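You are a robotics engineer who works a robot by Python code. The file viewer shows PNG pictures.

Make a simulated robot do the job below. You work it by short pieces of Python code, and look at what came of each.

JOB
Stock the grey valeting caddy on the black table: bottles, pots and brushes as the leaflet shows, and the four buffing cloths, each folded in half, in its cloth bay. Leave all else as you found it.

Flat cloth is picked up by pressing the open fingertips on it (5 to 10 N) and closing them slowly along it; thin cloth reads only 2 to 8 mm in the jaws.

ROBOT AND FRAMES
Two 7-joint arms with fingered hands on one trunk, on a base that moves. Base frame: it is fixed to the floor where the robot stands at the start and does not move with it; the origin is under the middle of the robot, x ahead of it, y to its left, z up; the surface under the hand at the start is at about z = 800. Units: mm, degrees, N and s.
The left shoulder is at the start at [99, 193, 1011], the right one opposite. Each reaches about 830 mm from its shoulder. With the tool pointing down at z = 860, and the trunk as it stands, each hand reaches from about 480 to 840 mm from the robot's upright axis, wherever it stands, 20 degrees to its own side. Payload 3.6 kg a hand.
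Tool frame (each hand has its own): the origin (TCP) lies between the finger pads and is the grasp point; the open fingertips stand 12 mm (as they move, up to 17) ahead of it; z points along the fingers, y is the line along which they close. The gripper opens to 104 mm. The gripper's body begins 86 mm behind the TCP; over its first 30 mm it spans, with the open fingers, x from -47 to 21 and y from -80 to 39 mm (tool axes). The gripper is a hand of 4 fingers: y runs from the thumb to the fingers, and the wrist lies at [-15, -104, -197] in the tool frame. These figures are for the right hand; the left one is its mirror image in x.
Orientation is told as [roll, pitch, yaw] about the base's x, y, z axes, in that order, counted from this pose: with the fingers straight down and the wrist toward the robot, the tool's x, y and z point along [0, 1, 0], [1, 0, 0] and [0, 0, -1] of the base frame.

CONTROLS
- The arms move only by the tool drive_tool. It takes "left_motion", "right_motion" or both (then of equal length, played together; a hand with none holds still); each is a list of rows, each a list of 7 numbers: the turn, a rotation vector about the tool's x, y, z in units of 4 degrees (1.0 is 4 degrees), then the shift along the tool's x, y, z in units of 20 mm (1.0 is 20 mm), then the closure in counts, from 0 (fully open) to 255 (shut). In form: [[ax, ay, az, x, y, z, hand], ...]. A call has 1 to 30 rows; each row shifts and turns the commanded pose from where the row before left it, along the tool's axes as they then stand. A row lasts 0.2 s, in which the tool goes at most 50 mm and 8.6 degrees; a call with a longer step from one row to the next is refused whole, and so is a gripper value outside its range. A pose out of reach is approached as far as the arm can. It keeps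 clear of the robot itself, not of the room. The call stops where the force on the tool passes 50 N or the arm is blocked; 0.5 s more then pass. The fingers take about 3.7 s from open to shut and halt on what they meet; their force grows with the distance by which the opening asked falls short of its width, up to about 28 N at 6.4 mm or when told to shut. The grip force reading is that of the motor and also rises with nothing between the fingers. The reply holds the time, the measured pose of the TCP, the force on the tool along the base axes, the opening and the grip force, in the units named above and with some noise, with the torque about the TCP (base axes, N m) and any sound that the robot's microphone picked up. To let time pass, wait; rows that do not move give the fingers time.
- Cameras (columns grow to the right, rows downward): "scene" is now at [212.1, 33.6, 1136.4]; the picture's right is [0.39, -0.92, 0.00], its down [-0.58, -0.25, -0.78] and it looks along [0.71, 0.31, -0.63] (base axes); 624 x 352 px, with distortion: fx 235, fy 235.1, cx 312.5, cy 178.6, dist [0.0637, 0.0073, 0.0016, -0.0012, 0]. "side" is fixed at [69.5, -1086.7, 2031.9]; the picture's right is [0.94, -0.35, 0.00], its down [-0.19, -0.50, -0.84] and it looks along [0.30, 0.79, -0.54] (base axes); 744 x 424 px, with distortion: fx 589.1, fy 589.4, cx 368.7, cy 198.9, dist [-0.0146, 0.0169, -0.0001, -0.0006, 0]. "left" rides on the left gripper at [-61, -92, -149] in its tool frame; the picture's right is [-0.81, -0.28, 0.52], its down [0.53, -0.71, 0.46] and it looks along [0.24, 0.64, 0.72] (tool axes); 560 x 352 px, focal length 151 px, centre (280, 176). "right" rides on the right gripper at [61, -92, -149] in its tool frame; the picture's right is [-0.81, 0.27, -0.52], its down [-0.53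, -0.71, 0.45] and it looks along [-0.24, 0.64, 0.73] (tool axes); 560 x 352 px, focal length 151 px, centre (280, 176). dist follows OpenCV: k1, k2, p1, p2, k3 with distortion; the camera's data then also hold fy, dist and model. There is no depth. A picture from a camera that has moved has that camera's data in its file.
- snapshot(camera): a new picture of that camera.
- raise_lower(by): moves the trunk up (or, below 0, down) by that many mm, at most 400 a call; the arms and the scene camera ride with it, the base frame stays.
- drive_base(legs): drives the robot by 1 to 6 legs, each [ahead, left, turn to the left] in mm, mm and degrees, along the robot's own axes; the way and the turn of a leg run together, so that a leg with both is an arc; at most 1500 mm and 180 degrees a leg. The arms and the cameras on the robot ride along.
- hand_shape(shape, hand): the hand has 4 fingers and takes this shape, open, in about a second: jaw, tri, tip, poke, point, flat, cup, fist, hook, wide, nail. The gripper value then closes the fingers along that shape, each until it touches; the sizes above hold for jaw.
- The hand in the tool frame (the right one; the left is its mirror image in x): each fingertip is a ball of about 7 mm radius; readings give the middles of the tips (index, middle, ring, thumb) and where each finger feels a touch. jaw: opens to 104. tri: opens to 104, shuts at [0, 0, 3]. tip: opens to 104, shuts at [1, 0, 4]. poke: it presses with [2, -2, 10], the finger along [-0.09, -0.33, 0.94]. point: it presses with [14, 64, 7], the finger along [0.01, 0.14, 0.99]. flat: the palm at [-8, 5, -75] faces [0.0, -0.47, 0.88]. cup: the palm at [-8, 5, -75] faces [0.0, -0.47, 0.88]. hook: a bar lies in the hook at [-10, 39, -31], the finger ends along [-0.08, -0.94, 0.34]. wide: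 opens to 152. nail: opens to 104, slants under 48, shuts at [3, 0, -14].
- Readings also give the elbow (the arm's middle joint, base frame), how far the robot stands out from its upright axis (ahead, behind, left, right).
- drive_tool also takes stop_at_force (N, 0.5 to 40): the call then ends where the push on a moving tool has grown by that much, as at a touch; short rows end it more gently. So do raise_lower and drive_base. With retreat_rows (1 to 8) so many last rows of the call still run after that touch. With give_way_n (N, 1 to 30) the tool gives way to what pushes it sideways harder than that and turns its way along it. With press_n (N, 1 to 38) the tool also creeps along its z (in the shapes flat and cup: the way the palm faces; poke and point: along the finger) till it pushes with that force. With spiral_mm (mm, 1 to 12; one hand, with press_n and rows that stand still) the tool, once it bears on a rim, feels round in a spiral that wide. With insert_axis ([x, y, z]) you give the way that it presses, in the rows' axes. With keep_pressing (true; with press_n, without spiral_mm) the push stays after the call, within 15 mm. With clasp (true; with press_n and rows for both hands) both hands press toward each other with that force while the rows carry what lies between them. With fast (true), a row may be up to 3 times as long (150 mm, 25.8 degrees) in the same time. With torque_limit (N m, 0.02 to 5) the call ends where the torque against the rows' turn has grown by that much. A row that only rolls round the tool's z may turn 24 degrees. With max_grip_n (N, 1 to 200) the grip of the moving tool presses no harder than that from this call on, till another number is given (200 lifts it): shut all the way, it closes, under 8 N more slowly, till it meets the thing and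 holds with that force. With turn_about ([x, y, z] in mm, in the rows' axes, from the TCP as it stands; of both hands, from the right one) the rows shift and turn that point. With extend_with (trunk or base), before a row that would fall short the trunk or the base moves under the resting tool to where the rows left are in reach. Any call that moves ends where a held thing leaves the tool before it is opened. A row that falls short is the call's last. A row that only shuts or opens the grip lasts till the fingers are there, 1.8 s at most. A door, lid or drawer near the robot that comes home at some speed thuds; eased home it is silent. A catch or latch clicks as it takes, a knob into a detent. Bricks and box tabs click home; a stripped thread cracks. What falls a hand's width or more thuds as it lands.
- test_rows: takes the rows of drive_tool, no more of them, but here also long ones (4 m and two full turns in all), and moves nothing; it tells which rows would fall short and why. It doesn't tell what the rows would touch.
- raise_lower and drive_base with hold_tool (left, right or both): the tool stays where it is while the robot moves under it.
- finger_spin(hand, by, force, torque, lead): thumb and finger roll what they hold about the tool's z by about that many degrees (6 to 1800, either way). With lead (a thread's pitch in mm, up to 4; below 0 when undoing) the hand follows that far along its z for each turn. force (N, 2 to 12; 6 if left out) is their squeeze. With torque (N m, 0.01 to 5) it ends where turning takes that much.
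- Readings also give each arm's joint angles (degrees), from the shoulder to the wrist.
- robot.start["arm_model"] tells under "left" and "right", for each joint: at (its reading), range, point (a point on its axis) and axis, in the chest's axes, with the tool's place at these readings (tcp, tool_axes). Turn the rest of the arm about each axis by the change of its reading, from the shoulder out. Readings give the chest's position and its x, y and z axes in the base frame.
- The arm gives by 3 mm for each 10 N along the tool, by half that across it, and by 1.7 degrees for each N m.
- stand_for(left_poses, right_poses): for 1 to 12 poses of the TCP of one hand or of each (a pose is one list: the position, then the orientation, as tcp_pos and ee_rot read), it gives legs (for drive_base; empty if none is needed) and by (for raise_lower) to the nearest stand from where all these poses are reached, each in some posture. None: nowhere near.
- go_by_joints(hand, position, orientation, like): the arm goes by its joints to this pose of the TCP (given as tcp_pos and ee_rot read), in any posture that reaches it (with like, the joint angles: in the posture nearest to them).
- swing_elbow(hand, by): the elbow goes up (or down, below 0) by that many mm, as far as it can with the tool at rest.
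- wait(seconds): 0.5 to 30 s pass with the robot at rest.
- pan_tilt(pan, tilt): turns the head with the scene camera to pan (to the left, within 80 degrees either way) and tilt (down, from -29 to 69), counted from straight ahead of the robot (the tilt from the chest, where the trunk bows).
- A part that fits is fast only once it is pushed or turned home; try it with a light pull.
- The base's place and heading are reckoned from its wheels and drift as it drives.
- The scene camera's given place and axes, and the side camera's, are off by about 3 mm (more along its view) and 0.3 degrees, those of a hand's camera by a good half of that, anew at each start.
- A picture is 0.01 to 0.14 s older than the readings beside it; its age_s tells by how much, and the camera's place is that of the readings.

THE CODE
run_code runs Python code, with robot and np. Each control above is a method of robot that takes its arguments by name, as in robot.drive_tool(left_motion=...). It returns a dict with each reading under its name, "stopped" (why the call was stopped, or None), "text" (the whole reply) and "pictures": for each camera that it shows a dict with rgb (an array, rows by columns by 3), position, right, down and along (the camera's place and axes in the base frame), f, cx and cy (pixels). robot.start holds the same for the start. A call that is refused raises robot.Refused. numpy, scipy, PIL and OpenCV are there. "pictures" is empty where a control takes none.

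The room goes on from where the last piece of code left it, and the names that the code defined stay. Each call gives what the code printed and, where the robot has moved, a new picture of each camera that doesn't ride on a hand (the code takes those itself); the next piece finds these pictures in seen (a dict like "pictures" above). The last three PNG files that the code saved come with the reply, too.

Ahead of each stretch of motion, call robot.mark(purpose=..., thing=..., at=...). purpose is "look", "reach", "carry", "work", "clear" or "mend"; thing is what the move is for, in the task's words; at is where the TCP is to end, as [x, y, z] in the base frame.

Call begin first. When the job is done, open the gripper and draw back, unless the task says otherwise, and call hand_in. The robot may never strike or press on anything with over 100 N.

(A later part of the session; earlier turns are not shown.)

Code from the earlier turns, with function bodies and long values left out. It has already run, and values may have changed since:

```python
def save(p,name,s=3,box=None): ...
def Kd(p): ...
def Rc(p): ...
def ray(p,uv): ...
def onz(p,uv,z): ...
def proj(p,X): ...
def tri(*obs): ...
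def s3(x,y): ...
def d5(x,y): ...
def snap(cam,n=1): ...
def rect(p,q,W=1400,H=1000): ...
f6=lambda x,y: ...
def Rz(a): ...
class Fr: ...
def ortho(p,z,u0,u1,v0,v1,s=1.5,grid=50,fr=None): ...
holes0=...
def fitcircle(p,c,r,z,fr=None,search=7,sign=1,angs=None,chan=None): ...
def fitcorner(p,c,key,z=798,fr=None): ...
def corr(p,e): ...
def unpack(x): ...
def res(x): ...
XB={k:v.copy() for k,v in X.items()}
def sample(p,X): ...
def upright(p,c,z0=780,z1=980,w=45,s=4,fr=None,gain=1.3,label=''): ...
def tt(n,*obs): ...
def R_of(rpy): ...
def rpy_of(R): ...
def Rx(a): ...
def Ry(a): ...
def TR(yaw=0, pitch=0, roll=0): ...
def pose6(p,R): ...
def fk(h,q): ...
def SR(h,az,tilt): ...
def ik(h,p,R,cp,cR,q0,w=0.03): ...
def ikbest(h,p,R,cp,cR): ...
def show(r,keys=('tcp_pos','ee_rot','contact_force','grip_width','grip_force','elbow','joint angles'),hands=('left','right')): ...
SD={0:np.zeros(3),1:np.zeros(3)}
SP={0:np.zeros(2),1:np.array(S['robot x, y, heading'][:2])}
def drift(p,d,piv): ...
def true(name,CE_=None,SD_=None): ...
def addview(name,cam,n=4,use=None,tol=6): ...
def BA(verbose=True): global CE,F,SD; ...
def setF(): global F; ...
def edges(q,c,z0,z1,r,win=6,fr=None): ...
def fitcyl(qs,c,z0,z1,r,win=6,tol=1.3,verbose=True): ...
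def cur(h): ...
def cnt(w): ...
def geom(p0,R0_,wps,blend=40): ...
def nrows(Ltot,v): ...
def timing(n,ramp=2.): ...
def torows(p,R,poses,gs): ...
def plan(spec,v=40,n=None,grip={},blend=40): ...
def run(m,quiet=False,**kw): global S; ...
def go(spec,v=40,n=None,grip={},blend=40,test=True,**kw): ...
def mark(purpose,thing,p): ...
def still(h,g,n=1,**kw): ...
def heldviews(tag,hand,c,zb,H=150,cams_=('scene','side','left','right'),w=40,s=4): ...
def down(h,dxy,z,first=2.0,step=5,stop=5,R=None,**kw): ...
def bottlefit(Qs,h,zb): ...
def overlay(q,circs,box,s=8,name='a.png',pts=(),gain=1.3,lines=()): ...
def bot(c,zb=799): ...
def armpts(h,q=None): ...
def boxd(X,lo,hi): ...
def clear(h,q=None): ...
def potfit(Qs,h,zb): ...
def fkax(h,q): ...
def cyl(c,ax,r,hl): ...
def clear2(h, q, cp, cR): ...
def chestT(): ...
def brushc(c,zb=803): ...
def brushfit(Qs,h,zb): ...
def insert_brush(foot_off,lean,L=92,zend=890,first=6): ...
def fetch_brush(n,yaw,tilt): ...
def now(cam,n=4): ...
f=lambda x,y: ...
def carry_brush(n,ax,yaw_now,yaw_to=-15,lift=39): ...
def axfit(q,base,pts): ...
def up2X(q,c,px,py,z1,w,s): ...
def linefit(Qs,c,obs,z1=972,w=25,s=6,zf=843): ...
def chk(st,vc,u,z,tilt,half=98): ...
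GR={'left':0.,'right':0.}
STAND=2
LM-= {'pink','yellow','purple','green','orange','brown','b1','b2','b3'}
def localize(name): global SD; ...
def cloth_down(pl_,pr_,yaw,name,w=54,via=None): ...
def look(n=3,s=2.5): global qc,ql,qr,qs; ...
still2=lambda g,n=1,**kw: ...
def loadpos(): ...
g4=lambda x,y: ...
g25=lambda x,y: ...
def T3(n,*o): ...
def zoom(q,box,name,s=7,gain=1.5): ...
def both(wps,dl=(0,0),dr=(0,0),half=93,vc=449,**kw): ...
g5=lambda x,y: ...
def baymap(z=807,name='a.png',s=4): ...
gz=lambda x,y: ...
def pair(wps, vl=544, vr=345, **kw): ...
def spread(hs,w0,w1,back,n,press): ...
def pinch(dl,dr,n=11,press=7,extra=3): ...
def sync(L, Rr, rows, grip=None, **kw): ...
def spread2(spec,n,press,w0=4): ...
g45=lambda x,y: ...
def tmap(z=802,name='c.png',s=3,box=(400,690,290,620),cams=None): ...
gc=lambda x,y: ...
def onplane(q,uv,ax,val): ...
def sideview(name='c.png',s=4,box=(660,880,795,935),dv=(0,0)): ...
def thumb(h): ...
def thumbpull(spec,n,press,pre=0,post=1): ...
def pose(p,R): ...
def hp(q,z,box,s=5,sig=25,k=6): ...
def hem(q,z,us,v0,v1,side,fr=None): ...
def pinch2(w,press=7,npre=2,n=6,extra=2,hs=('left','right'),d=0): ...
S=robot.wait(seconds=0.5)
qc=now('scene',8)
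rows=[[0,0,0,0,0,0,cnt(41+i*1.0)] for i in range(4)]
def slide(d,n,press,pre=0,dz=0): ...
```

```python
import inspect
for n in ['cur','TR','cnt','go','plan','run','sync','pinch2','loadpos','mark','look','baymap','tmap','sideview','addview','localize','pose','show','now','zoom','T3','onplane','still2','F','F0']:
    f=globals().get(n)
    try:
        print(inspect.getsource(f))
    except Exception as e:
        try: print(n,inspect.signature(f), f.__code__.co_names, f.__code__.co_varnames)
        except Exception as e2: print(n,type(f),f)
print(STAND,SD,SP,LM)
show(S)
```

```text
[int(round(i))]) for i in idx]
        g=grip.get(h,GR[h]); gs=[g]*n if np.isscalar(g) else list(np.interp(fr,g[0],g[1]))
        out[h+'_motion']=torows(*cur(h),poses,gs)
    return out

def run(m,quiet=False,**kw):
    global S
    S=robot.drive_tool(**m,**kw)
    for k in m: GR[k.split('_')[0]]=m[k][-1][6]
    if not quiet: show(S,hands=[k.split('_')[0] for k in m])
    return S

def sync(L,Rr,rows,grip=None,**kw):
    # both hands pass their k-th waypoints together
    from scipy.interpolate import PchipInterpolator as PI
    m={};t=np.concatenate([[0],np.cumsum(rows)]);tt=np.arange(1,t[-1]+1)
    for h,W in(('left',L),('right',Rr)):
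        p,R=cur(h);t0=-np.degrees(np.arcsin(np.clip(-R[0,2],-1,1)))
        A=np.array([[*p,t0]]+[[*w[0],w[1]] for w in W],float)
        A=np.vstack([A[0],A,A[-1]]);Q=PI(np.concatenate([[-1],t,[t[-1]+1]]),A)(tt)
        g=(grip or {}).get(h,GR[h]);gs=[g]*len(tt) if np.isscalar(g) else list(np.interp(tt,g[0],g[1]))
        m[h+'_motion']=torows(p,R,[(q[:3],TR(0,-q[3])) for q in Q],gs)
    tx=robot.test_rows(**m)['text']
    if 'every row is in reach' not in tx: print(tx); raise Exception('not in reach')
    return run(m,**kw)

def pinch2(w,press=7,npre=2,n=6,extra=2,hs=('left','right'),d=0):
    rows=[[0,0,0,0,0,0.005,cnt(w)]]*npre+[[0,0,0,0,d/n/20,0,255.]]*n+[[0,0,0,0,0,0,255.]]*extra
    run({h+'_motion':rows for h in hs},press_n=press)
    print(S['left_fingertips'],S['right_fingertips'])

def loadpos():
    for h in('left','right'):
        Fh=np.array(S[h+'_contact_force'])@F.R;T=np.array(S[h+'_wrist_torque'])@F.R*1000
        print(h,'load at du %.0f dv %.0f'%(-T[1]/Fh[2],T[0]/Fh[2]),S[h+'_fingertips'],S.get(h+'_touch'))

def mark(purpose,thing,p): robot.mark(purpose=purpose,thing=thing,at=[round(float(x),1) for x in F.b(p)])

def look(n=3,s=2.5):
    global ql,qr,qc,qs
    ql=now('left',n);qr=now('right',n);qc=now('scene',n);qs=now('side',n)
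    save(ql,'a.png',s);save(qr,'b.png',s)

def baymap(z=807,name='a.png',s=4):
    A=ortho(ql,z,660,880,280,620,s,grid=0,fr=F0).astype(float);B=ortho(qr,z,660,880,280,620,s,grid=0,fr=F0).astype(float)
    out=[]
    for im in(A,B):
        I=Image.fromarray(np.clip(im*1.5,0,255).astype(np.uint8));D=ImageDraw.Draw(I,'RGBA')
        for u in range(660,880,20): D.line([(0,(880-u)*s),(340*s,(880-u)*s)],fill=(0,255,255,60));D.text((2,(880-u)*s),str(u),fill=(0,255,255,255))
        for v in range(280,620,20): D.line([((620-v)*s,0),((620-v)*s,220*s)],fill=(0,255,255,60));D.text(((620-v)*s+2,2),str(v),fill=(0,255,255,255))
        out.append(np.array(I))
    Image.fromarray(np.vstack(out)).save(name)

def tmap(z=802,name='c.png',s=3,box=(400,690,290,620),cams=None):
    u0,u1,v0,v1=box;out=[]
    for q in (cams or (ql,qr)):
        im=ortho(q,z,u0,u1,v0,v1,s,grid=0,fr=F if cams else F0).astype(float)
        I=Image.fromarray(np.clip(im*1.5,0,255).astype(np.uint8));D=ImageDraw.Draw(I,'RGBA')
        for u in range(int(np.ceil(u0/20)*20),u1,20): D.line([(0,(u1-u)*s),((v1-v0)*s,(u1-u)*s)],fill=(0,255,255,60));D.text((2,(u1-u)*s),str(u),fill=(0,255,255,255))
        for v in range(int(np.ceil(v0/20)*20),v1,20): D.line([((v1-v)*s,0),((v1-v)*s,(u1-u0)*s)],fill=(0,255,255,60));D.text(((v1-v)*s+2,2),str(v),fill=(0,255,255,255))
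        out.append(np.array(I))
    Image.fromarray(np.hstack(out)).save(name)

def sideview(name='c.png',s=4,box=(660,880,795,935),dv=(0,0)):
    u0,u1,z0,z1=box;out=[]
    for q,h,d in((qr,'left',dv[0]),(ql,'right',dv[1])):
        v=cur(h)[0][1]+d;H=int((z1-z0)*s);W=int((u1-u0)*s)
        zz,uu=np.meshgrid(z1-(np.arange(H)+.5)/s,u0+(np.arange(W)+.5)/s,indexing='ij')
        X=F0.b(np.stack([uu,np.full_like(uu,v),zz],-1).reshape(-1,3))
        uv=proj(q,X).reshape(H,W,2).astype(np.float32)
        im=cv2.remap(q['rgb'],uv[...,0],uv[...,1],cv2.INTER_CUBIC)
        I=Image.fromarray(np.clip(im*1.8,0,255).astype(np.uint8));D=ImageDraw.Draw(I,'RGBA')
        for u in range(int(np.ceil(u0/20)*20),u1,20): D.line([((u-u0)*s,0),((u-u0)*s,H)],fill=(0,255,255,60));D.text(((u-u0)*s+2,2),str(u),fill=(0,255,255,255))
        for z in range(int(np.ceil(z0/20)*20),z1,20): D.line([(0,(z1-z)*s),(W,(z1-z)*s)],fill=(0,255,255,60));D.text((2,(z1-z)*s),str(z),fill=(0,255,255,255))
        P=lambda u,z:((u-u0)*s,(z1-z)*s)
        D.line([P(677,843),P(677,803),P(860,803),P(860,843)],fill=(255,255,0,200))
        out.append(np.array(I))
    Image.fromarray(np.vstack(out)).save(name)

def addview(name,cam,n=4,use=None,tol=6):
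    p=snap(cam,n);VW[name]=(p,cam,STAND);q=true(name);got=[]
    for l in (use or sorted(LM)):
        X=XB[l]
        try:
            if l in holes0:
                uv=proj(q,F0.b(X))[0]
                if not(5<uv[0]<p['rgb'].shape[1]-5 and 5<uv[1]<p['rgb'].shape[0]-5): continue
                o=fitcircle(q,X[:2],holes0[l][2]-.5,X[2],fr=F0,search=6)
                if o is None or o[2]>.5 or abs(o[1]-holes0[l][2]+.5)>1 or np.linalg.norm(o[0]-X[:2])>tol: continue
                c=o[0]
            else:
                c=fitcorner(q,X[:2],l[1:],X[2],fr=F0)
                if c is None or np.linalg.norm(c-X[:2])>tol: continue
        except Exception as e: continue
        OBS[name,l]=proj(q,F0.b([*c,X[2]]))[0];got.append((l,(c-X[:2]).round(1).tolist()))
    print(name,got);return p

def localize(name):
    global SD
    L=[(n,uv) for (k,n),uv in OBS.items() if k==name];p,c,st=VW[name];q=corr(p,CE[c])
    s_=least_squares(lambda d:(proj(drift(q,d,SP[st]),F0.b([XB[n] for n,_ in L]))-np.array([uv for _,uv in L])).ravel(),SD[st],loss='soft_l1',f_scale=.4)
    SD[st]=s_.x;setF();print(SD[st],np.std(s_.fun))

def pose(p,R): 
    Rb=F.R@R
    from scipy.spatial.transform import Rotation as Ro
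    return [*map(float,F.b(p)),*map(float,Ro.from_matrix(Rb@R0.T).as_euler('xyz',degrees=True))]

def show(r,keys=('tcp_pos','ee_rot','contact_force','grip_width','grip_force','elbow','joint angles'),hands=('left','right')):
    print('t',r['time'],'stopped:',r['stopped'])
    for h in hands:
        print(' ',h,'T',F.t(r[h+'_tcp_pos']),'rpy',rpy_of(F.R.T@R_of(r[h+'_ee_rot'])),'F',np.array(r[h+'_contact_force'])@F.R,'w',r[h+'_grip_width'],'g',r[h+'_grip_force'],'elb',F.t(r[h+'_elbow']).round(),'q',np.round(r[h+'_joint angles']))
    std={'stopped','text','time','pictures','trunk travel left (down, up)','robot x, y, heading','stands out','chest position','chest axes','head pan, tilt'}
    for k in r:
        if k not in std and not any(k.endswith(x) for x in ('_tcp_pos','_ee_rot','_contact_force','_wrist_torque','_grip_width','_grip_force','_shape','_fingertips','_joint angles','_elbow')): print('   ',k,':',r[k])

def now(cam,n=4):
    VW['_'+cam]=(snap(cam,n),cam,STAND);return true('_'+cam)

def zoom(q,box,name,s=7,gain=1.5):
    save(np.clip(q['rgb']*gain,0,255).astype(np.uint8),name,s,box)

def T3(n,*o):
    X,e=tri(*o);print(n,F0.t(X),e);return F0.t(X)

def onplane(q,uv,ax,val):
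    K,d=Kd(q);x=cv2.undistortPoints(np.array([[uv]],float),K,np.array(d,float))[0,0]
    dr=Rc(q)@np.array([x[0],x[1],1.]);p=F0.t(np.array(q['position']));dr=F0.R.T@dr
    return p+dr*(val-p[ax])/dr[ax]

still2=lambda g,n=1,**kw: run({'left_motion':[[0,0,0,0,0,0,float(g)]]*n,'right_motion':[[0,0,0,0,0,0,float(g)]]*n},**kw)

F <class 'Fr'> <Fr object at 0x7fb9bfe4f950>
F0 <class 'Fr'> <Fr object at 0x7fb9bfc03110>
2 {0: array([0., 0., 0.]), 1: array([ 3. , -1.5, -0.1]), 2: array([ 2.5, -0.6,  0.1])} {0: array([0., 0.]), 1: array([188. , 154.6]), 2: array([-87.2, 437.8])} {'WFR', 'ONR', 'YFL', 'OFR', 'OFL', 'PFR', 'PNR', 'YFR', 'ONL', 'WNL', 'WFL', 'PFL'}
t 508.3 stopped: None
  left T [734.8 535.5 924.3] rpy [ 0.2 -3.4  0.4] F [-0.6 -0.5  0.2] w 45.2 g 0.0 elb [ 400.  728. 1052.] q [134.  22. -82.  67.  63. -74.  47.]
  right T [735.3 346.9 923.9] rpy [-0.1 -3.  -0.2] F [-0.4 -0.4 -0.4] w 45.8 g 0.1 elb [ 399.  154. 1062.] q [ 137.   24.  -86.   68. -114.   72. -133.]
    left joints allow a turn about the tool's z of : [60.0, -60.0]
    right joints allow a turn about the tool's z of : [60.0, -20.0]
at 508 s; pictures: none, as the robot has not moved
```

```python
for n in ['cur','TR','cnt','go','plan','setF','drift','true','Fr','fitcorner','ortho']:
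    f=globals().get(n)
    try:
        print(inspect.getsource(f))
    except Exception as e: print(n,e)
look()
save(qc,'c.png',2.2)
print(S['head pan, tilt'],S['trunk travel left (down, up)'],S['stands out'],S['robot x, y, heading'])
print({k:XB[k] for k in XB if k[0]=='W'})
```

```text
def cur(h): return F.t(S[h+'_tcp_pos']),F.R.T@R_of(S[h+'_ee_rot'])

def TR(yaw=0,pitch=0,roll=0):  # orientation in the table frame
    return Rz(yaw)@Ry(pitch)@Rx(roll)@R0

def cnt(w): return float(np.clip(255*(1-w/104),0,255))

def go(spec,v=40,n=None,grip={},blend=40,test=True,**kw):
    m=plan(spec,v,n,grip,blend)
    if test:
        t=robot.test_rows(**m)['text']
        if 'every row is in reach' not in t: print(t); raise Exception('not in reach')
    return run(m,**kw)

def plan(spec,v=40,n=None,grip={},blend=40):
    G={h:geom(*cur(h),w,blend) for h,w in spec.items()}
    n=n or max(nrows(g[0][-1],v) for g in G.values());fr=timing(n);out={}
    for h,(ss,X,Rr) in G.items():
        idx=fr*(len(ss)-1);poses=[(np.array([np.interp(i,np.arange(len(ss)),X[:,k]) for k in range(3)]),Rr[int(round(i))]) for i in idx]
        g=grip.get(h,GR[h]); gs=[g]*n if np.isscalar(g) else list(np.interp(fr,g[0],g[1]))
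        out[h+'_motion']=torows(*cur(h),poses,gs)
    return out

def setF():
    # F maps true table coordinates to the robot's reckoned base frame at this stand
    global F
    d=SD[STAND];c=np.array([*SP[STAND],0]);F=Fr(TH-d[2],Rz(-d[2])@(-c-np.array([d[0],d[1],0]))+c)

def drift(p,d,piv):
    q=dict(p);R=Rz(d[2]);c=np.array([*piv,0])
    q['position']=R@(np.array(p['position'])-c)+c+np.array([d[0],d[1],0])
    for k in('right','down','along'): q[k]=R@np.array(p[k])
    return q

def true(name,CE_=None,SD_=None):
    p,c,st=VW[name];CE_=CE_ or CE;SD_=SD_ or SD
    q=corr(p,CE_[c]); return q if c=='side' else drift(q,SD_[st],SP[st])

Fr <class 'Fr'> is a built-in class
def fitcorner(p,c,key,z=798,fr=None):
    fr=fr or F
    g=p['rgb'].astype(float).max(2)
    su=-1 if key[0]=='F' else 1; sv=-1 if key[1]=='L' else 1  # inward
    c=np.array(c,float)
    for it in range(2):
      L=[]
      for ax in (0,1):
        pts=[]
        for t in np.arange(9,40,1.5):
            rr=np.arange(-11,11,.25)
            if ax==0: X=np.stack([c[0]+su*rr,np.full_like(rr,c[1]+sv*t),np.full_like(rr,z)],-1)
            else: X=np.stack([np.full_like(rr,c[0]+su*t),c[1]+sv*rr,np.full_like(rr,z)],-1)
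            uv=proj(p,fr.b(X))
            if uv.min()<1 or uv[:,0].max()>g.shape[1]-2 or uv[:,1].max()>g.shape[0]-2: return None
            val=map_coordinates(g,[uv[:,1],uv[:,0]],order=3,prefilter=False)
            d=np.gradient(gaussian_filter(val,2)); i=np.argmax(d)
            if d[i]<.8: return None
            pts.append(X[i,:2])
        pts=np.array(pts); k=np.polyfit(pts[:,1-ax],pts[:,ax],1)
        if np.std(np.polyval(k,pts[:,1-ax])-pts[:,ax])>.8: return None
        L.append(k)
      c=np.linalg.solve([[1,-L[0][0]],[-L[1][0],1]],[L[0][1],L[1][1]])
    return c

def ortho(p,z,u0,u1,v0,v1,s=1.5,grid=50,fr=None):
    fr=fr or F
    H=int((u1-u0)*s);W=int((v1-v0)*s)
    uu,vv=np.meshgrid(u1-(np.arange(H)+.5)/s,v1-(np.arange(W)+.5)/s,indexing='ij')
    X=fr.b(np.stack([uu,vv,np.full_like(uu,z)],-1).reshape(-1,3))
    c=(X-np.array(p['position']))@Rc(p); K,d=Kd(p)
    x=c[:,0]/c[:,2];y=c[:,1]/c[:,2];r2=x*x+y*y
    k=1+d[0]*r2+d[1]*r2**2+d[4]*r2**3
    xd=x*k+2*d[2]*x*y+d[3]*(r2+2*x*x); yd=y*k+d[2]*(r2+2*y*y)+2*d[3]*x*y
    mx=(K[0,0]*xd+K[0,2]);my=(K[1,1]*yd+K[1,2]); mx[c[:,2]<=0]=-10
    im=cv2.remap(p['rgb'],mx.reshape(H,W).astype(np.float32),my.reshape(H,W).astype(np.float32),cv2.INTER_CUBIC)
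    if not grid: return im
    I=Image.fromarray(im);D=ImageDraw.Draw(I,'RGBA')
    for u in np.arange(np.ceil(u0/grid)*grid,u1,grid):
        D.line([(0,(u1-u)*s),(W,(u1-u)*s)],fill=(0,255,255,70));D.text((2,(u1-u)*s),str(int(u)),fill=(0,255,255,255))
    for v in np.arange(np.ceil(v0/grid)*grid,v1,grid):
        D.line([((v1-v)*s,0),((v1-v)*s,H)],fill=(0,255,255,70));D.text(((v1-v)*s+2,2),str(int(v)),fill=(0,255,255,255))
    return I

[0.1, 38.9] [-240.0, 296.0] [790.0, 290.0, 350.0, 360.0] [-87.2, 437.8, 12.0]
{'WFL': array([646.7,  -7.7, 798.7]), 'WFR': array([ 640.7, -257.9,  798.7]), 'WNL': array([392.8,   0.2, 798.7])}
at 508 s; pictures: a.png, b.png, c.png
```

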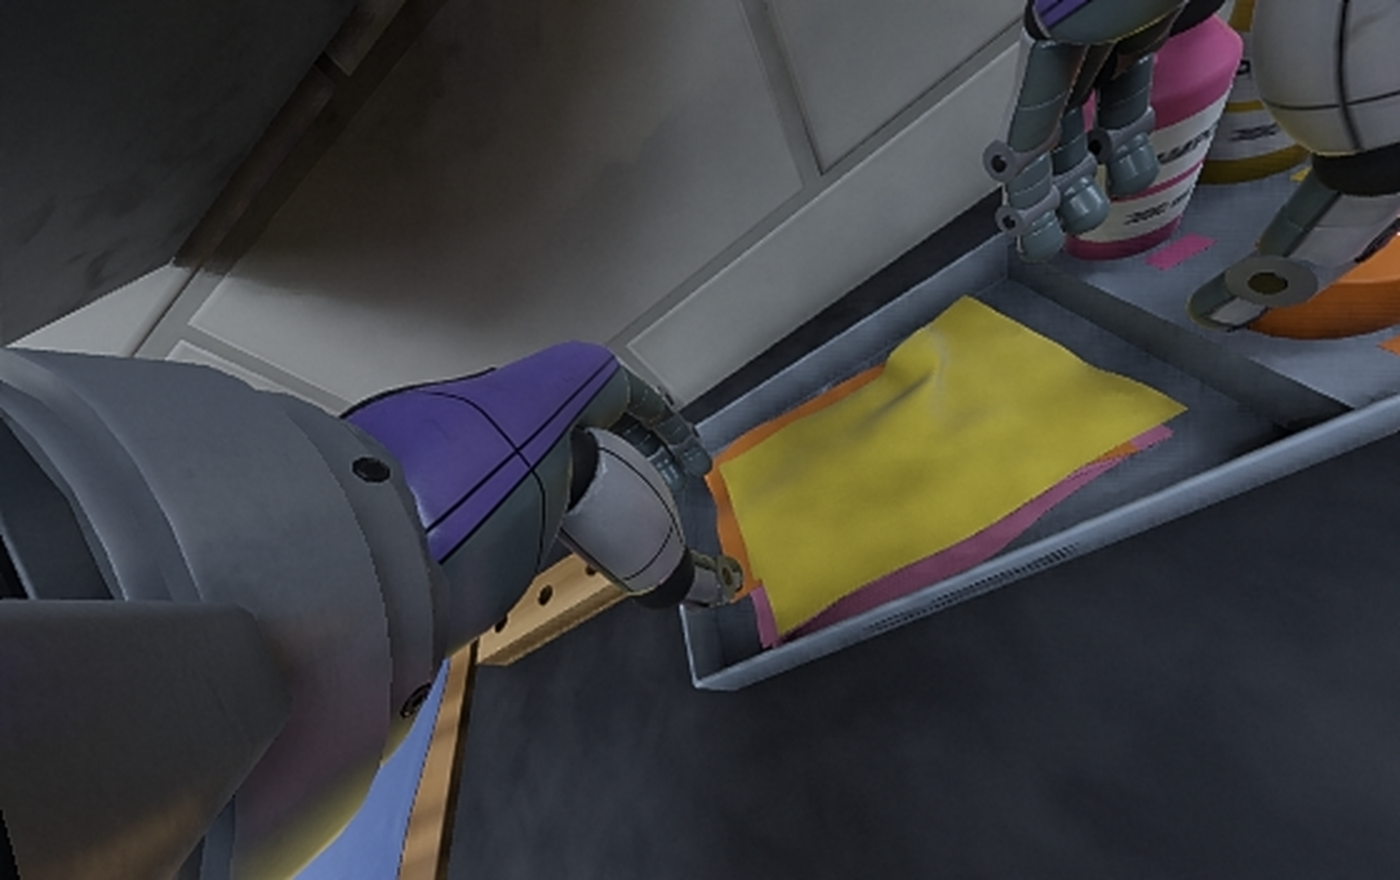

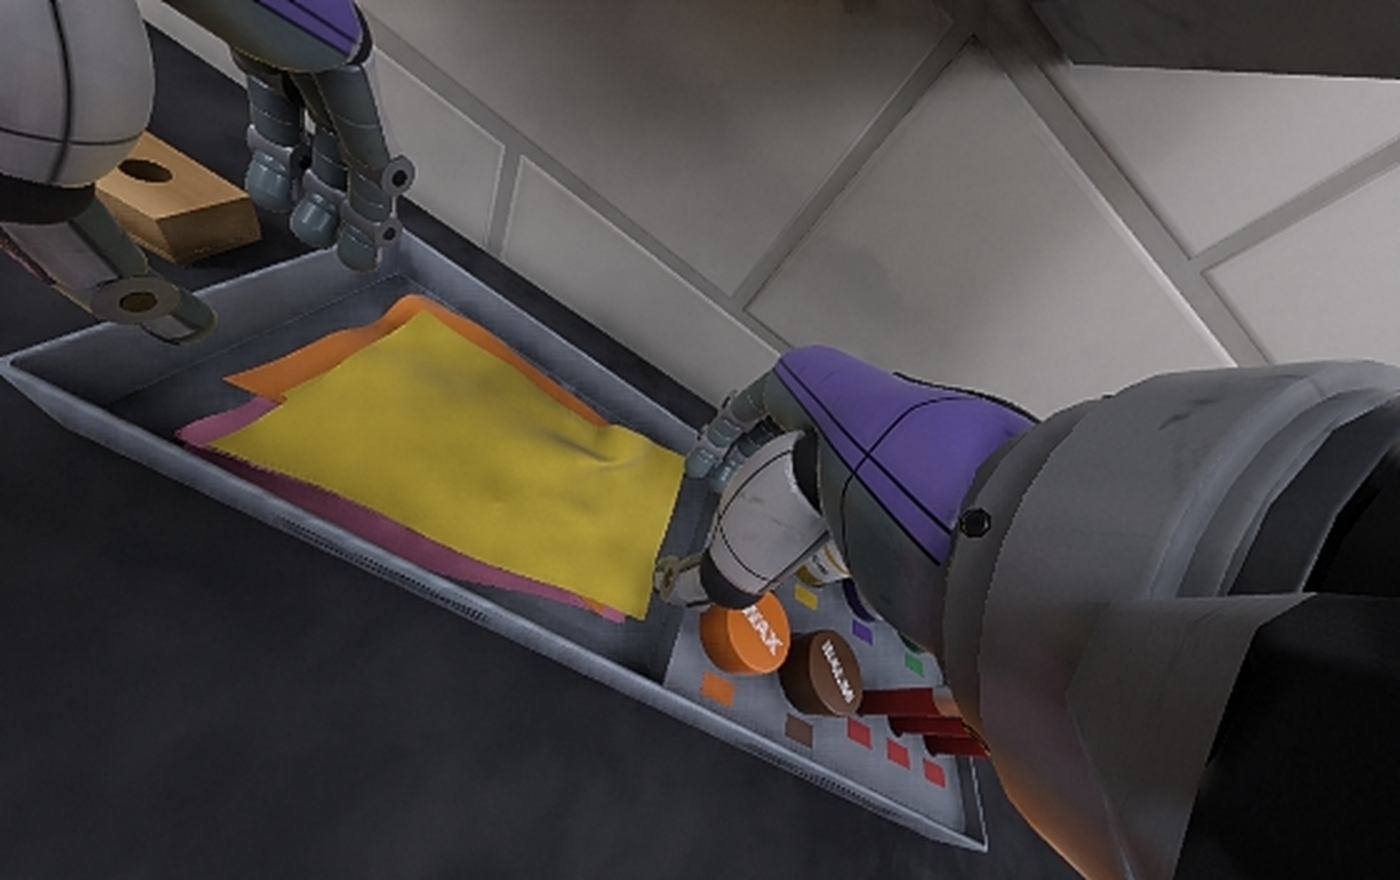

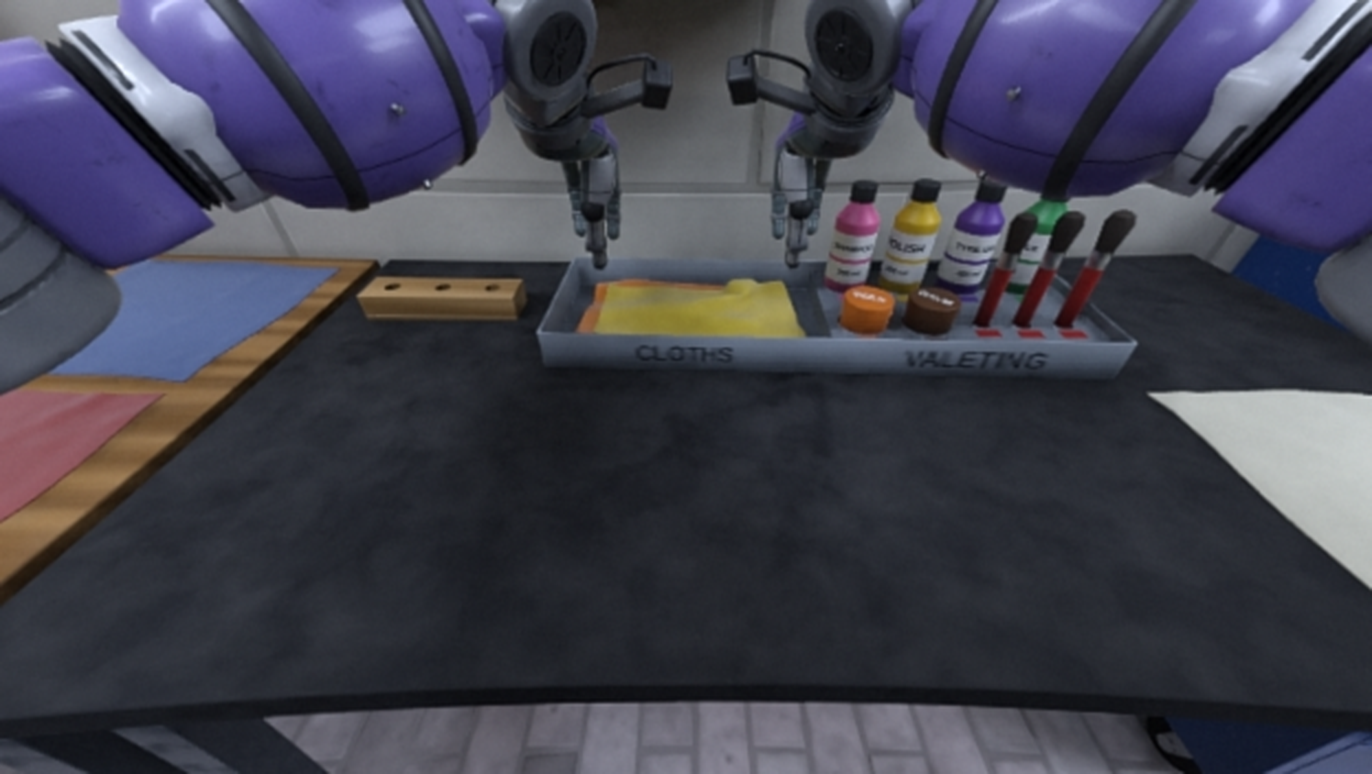

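```python
m=plan({'left':[((640,480,925),TR(0,-2),60),((512,367,862),TR(0,0),0)],'right':[((640,320,925),TR(0,-2),60),((509,175,862),TR(0,0),0)]},v=42,grip={'left':cnt(44),'right':cnt(44)})
print(len(m['left_motion']),robot.test_rows(**m)['text'])
print(robot.stand_for(left_poses=[pose((509,367,812),TR()),pose((560,367,990),TR())],right_poses=[pose((505,175,812),TR()),pose((560,175,990),TR())])['text'])
print(S['left_fingertips'],S['right_fingertips'],GR)
```

```text
9 every row is in reach
left fingertips at the last pose, as now bent (base frame): [[457.0, 461.0, 859.0], [452.0, 477.0, 859.0], [450.0, 494.0, 862.0], [396.0, 455.0, 860.0]]
right fingertips at the last pose, as now bent (base frame): [[491.0, 284.0, 858.0], [494.0, 267.0, 858.0], [498.0, 250.0, 862.0], [433.0, 266.0, 859.0]]
legs: []
by: 0.0
[[-6.1, 30.0, 3.8], [11.2, 29.0, 4.4], [27.5, 30.8, 0.8], [0.2, -30.9, 3.3]] [[6.6, 30.0, 3.9], [-10.7, 29.5, 3.5], [-27.8, 30.0, 0.2], [0.4, -31.3, 3.3]] {'left': 144.66346153846155, 'right': 144.66346153846155}
at 508 s; pictures: scene, side
```

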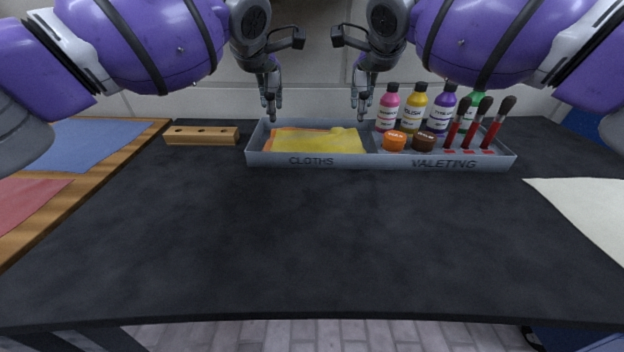

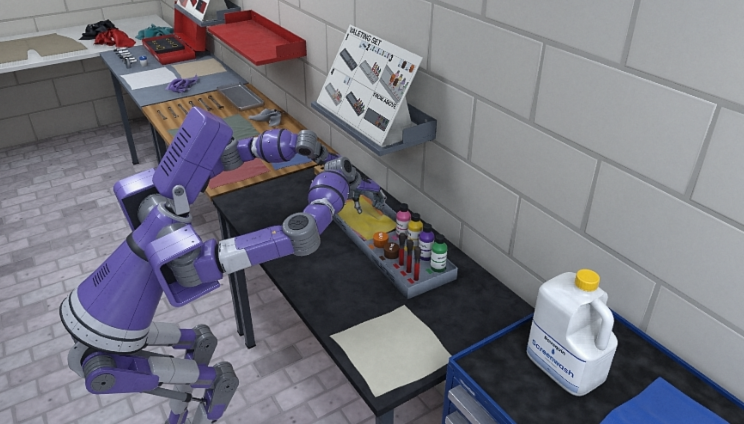

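```python
mark('reach','white buffing cloth',(510,-33,865))
go({'left':[((640,480,925),TR(0,-2),60),((512,367,865),TR(0,0),0)],'right':[((640,320,925),TR(0,-2),60),((509,175,865),TR(0,0),0)]},v=42)
S=robot.drive_base(legs=[[0,-400,0]]);show(S);print(S['robot x, y, heading'])
STAND=3;SD[3]=SD[2].copy();SP[3]=np.array(S['robot x, y, heading'][:2])
# carry over the drift of stand 2 to the new pivot
d=SD[2];c2=np.array([*SP[2],0]);c3=np.array([*SP[3],0]);sh=Rz(d[2])@(c3-c2)+c2+np.array([d[0],d[1],0])-c3
SD[3]=np.array([sh[0],sh[1],d[2]]);setF()
LM={'WFL','WFR','WNL'}|{l for l in holes0 if False}
look();save(qc,'a.png',2.2)
tmap(801,'c.png',2.6,box=(360,670,-280,20))
show(S)
```

```text
t 510.7 stopped: None
  left T [510.7 366.5 866. ] rpy [-0.2  0.  -0.1] F [-1.1 -0.3  0.4] w 45.2 g 0.1 elb [ 413.  671. 1041.] q [132.  11. -86. 108.  59. -97.  93.]
  right T [508.9 174.4 864.4] rpy [-0.1 -0.2  0.2] F [-0.4 -0.  -0.3] w 45.8 g 0.0 elb [ 202.  -45. 1025.] q [ 132.   78.  -86.  128. -113.   73. -126.]
    left joints allow a turn about the tool's z of : [180.0, -110.0]
    right joints allow a turn about the tool's z of : [320.0, -30.0]
t 514.7 stopped: None
  left T [512.9 -24.1 866.2] rpy [-0.3  0.  -0.3] F [-0.8 -0.5  0.3] w 45.2 g 0.1 elb [ 415.  280. 1041.] q [132.  11. -85. 108.  59. -97.  93.]
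  right T [ 510.5 -216.3  865.1] rpy [-0.1 -0.2 -0. ] F [-0.4 -0.1 -0.3] w 45.8 g 0.1 elb [ 202. -435. 1025.] q [ 132.   78.  -86.  128. -113.   73. -126.]
[-6.2, 54.6, 11.4]
t 514.7 stopped: None
  left T [512.9 -24.1 866.2] rpy [-0.3  0.  -0.3] F [-0.8 -0.5  0.3] w 45.2 g 0.1 elb [ 415.  280. 1041.] q [132.  11. -85. 108.  59. -97.  93.]
  right T [ 510.5 -216.3  865.1] rpy [-0.1 -0.2 -0. ] F [-0.4 -0.1 -0.3] w 45.8 g 0.1 elb [ 202. -435. 1025.] q [ 132.   78.  -86.  128. -113.   73. -126.]
at 515 s; pictures: scene, side, b.png, a.png, c.png
```

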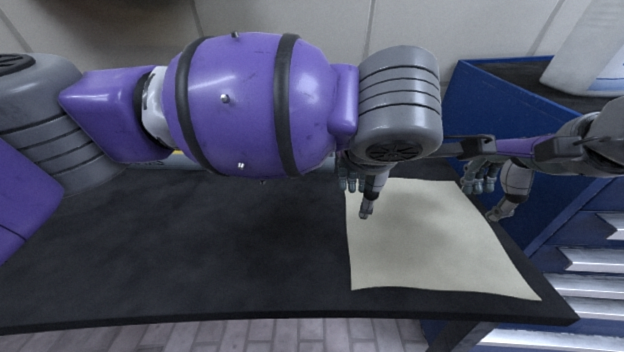

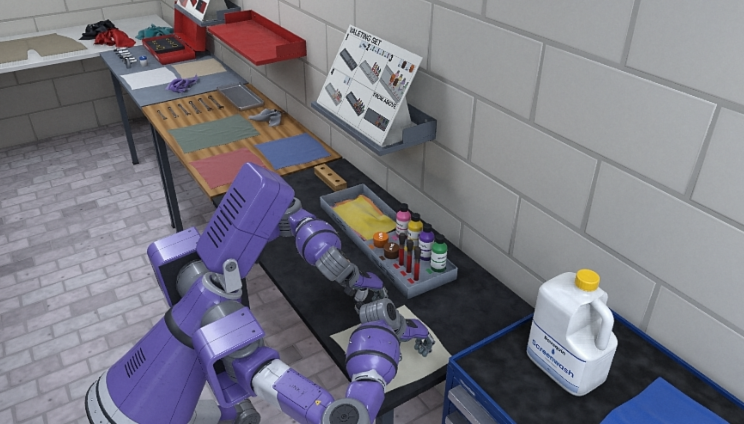

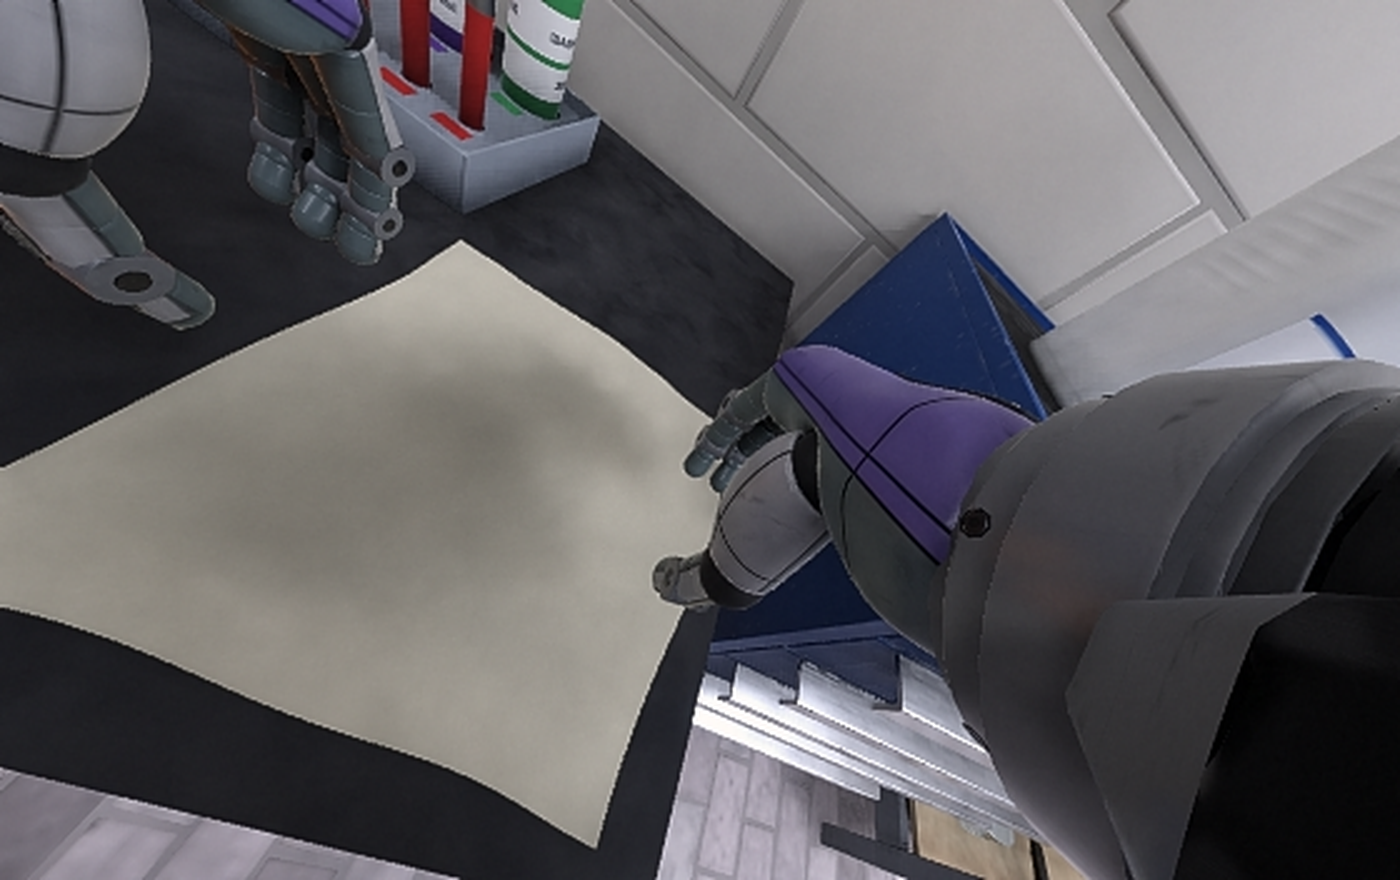

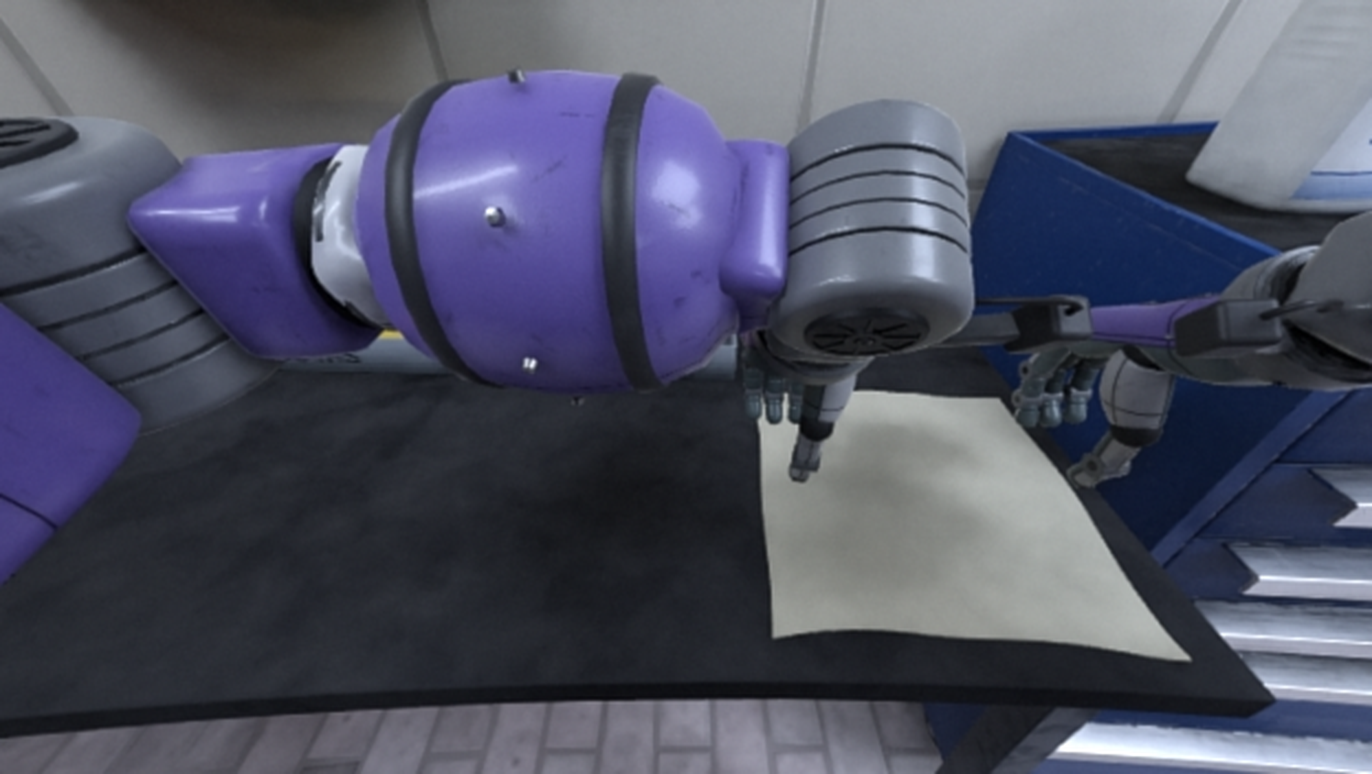

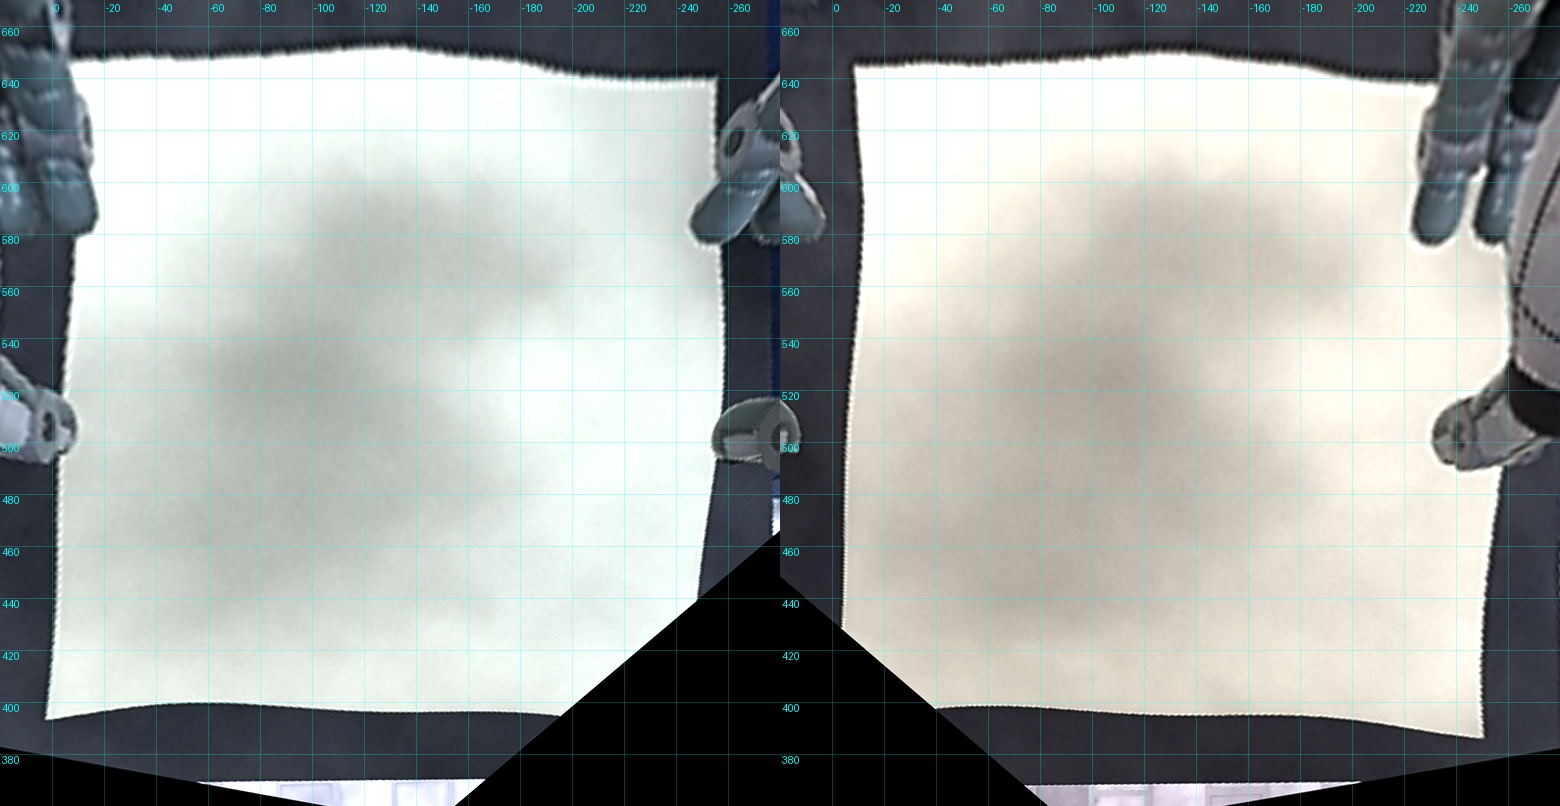

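```python
mark('reach','white buffing cloth',(514,-33,812))
sync([((514,-33,835),0),((514,-33,814.5),0)],[((509,-228,835),0),((509,-228,814.5),0)],[3,3],quiet=True)
show(S)
mark('work','white buffing cloth',(514,-33,809))
pinch2(45,press=7,npre=3,n=7,extra=3)
look();tmap(801,'c.png',2.6,box=(360,670,-280,20))
```

```text
t 516.3 stopped: None
  left T [514.2 -33.7 814.8] rpy [ 0.  0. -0.] F [-0.8 -0.5  0.5] w 45.2 g 0.0 elb [ 417.  271. 1011.] q [126.   9. -90. 107.  53. -95.  96.]
  right T [ 508.7 -228.3  814. ] rpy [-0.1 -0.2 -0. ] F [-0.2 -0.4 -0.1] w 45.8 g 0.1 elb [ 190. -438. 1012.] q [ 126.   80.  -89.  128. -120.   66. -125.]
    left joints allow a turn about the tool's z of : [180.0, -100.0]
    right joints allow a turn about the tool's z of : [320.0, -30.0]
t 519.8 stopped: stopped in row 4 (left hand): the held thing left the tool; the commanded pose is now the measured one
  left T [513.9 -33.3 813.3] rpy [-0.1 -0.2 -0. ] F [-0.5 -0.5  6.3] w 7.2 g 0.1 elb [ 417.  271. 1009.] q [126.   9. -90. 107.  52. -94.  96.]
  right T [ 509.2 -227.2  811.7] rpy [-0.1 -0.5  0.2] F [0.5 0.7 2.5] w 2.3 g 28.4 elb [ 190. -438. 1011.] q [ 125.   80.  -89.  128. -121.   66. -125.]
    left joints allow a turn about the tool's z of : [180.0, -100.0]
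    right joints allow a turn about the tool's z of : [320.0, -30.0]
    stopped in row 4 (left hand) : the held thing left the tool; the commanded pose is now the measured one
[[-5.2, 9.3, 3.8], [11.3, 17.4, 3.6], [27.0, 11.4, -0.1], [0.4, -6.5, 3.1]] [[5.3, -8.0, -0.2], [-11.2, 12.0, 3.0], [-28.3, -0.3, -0.1], [-3.7, 3.7, -3.9]]
at 520 s; pictures: scene, side, a.png, b.png, c.png
```

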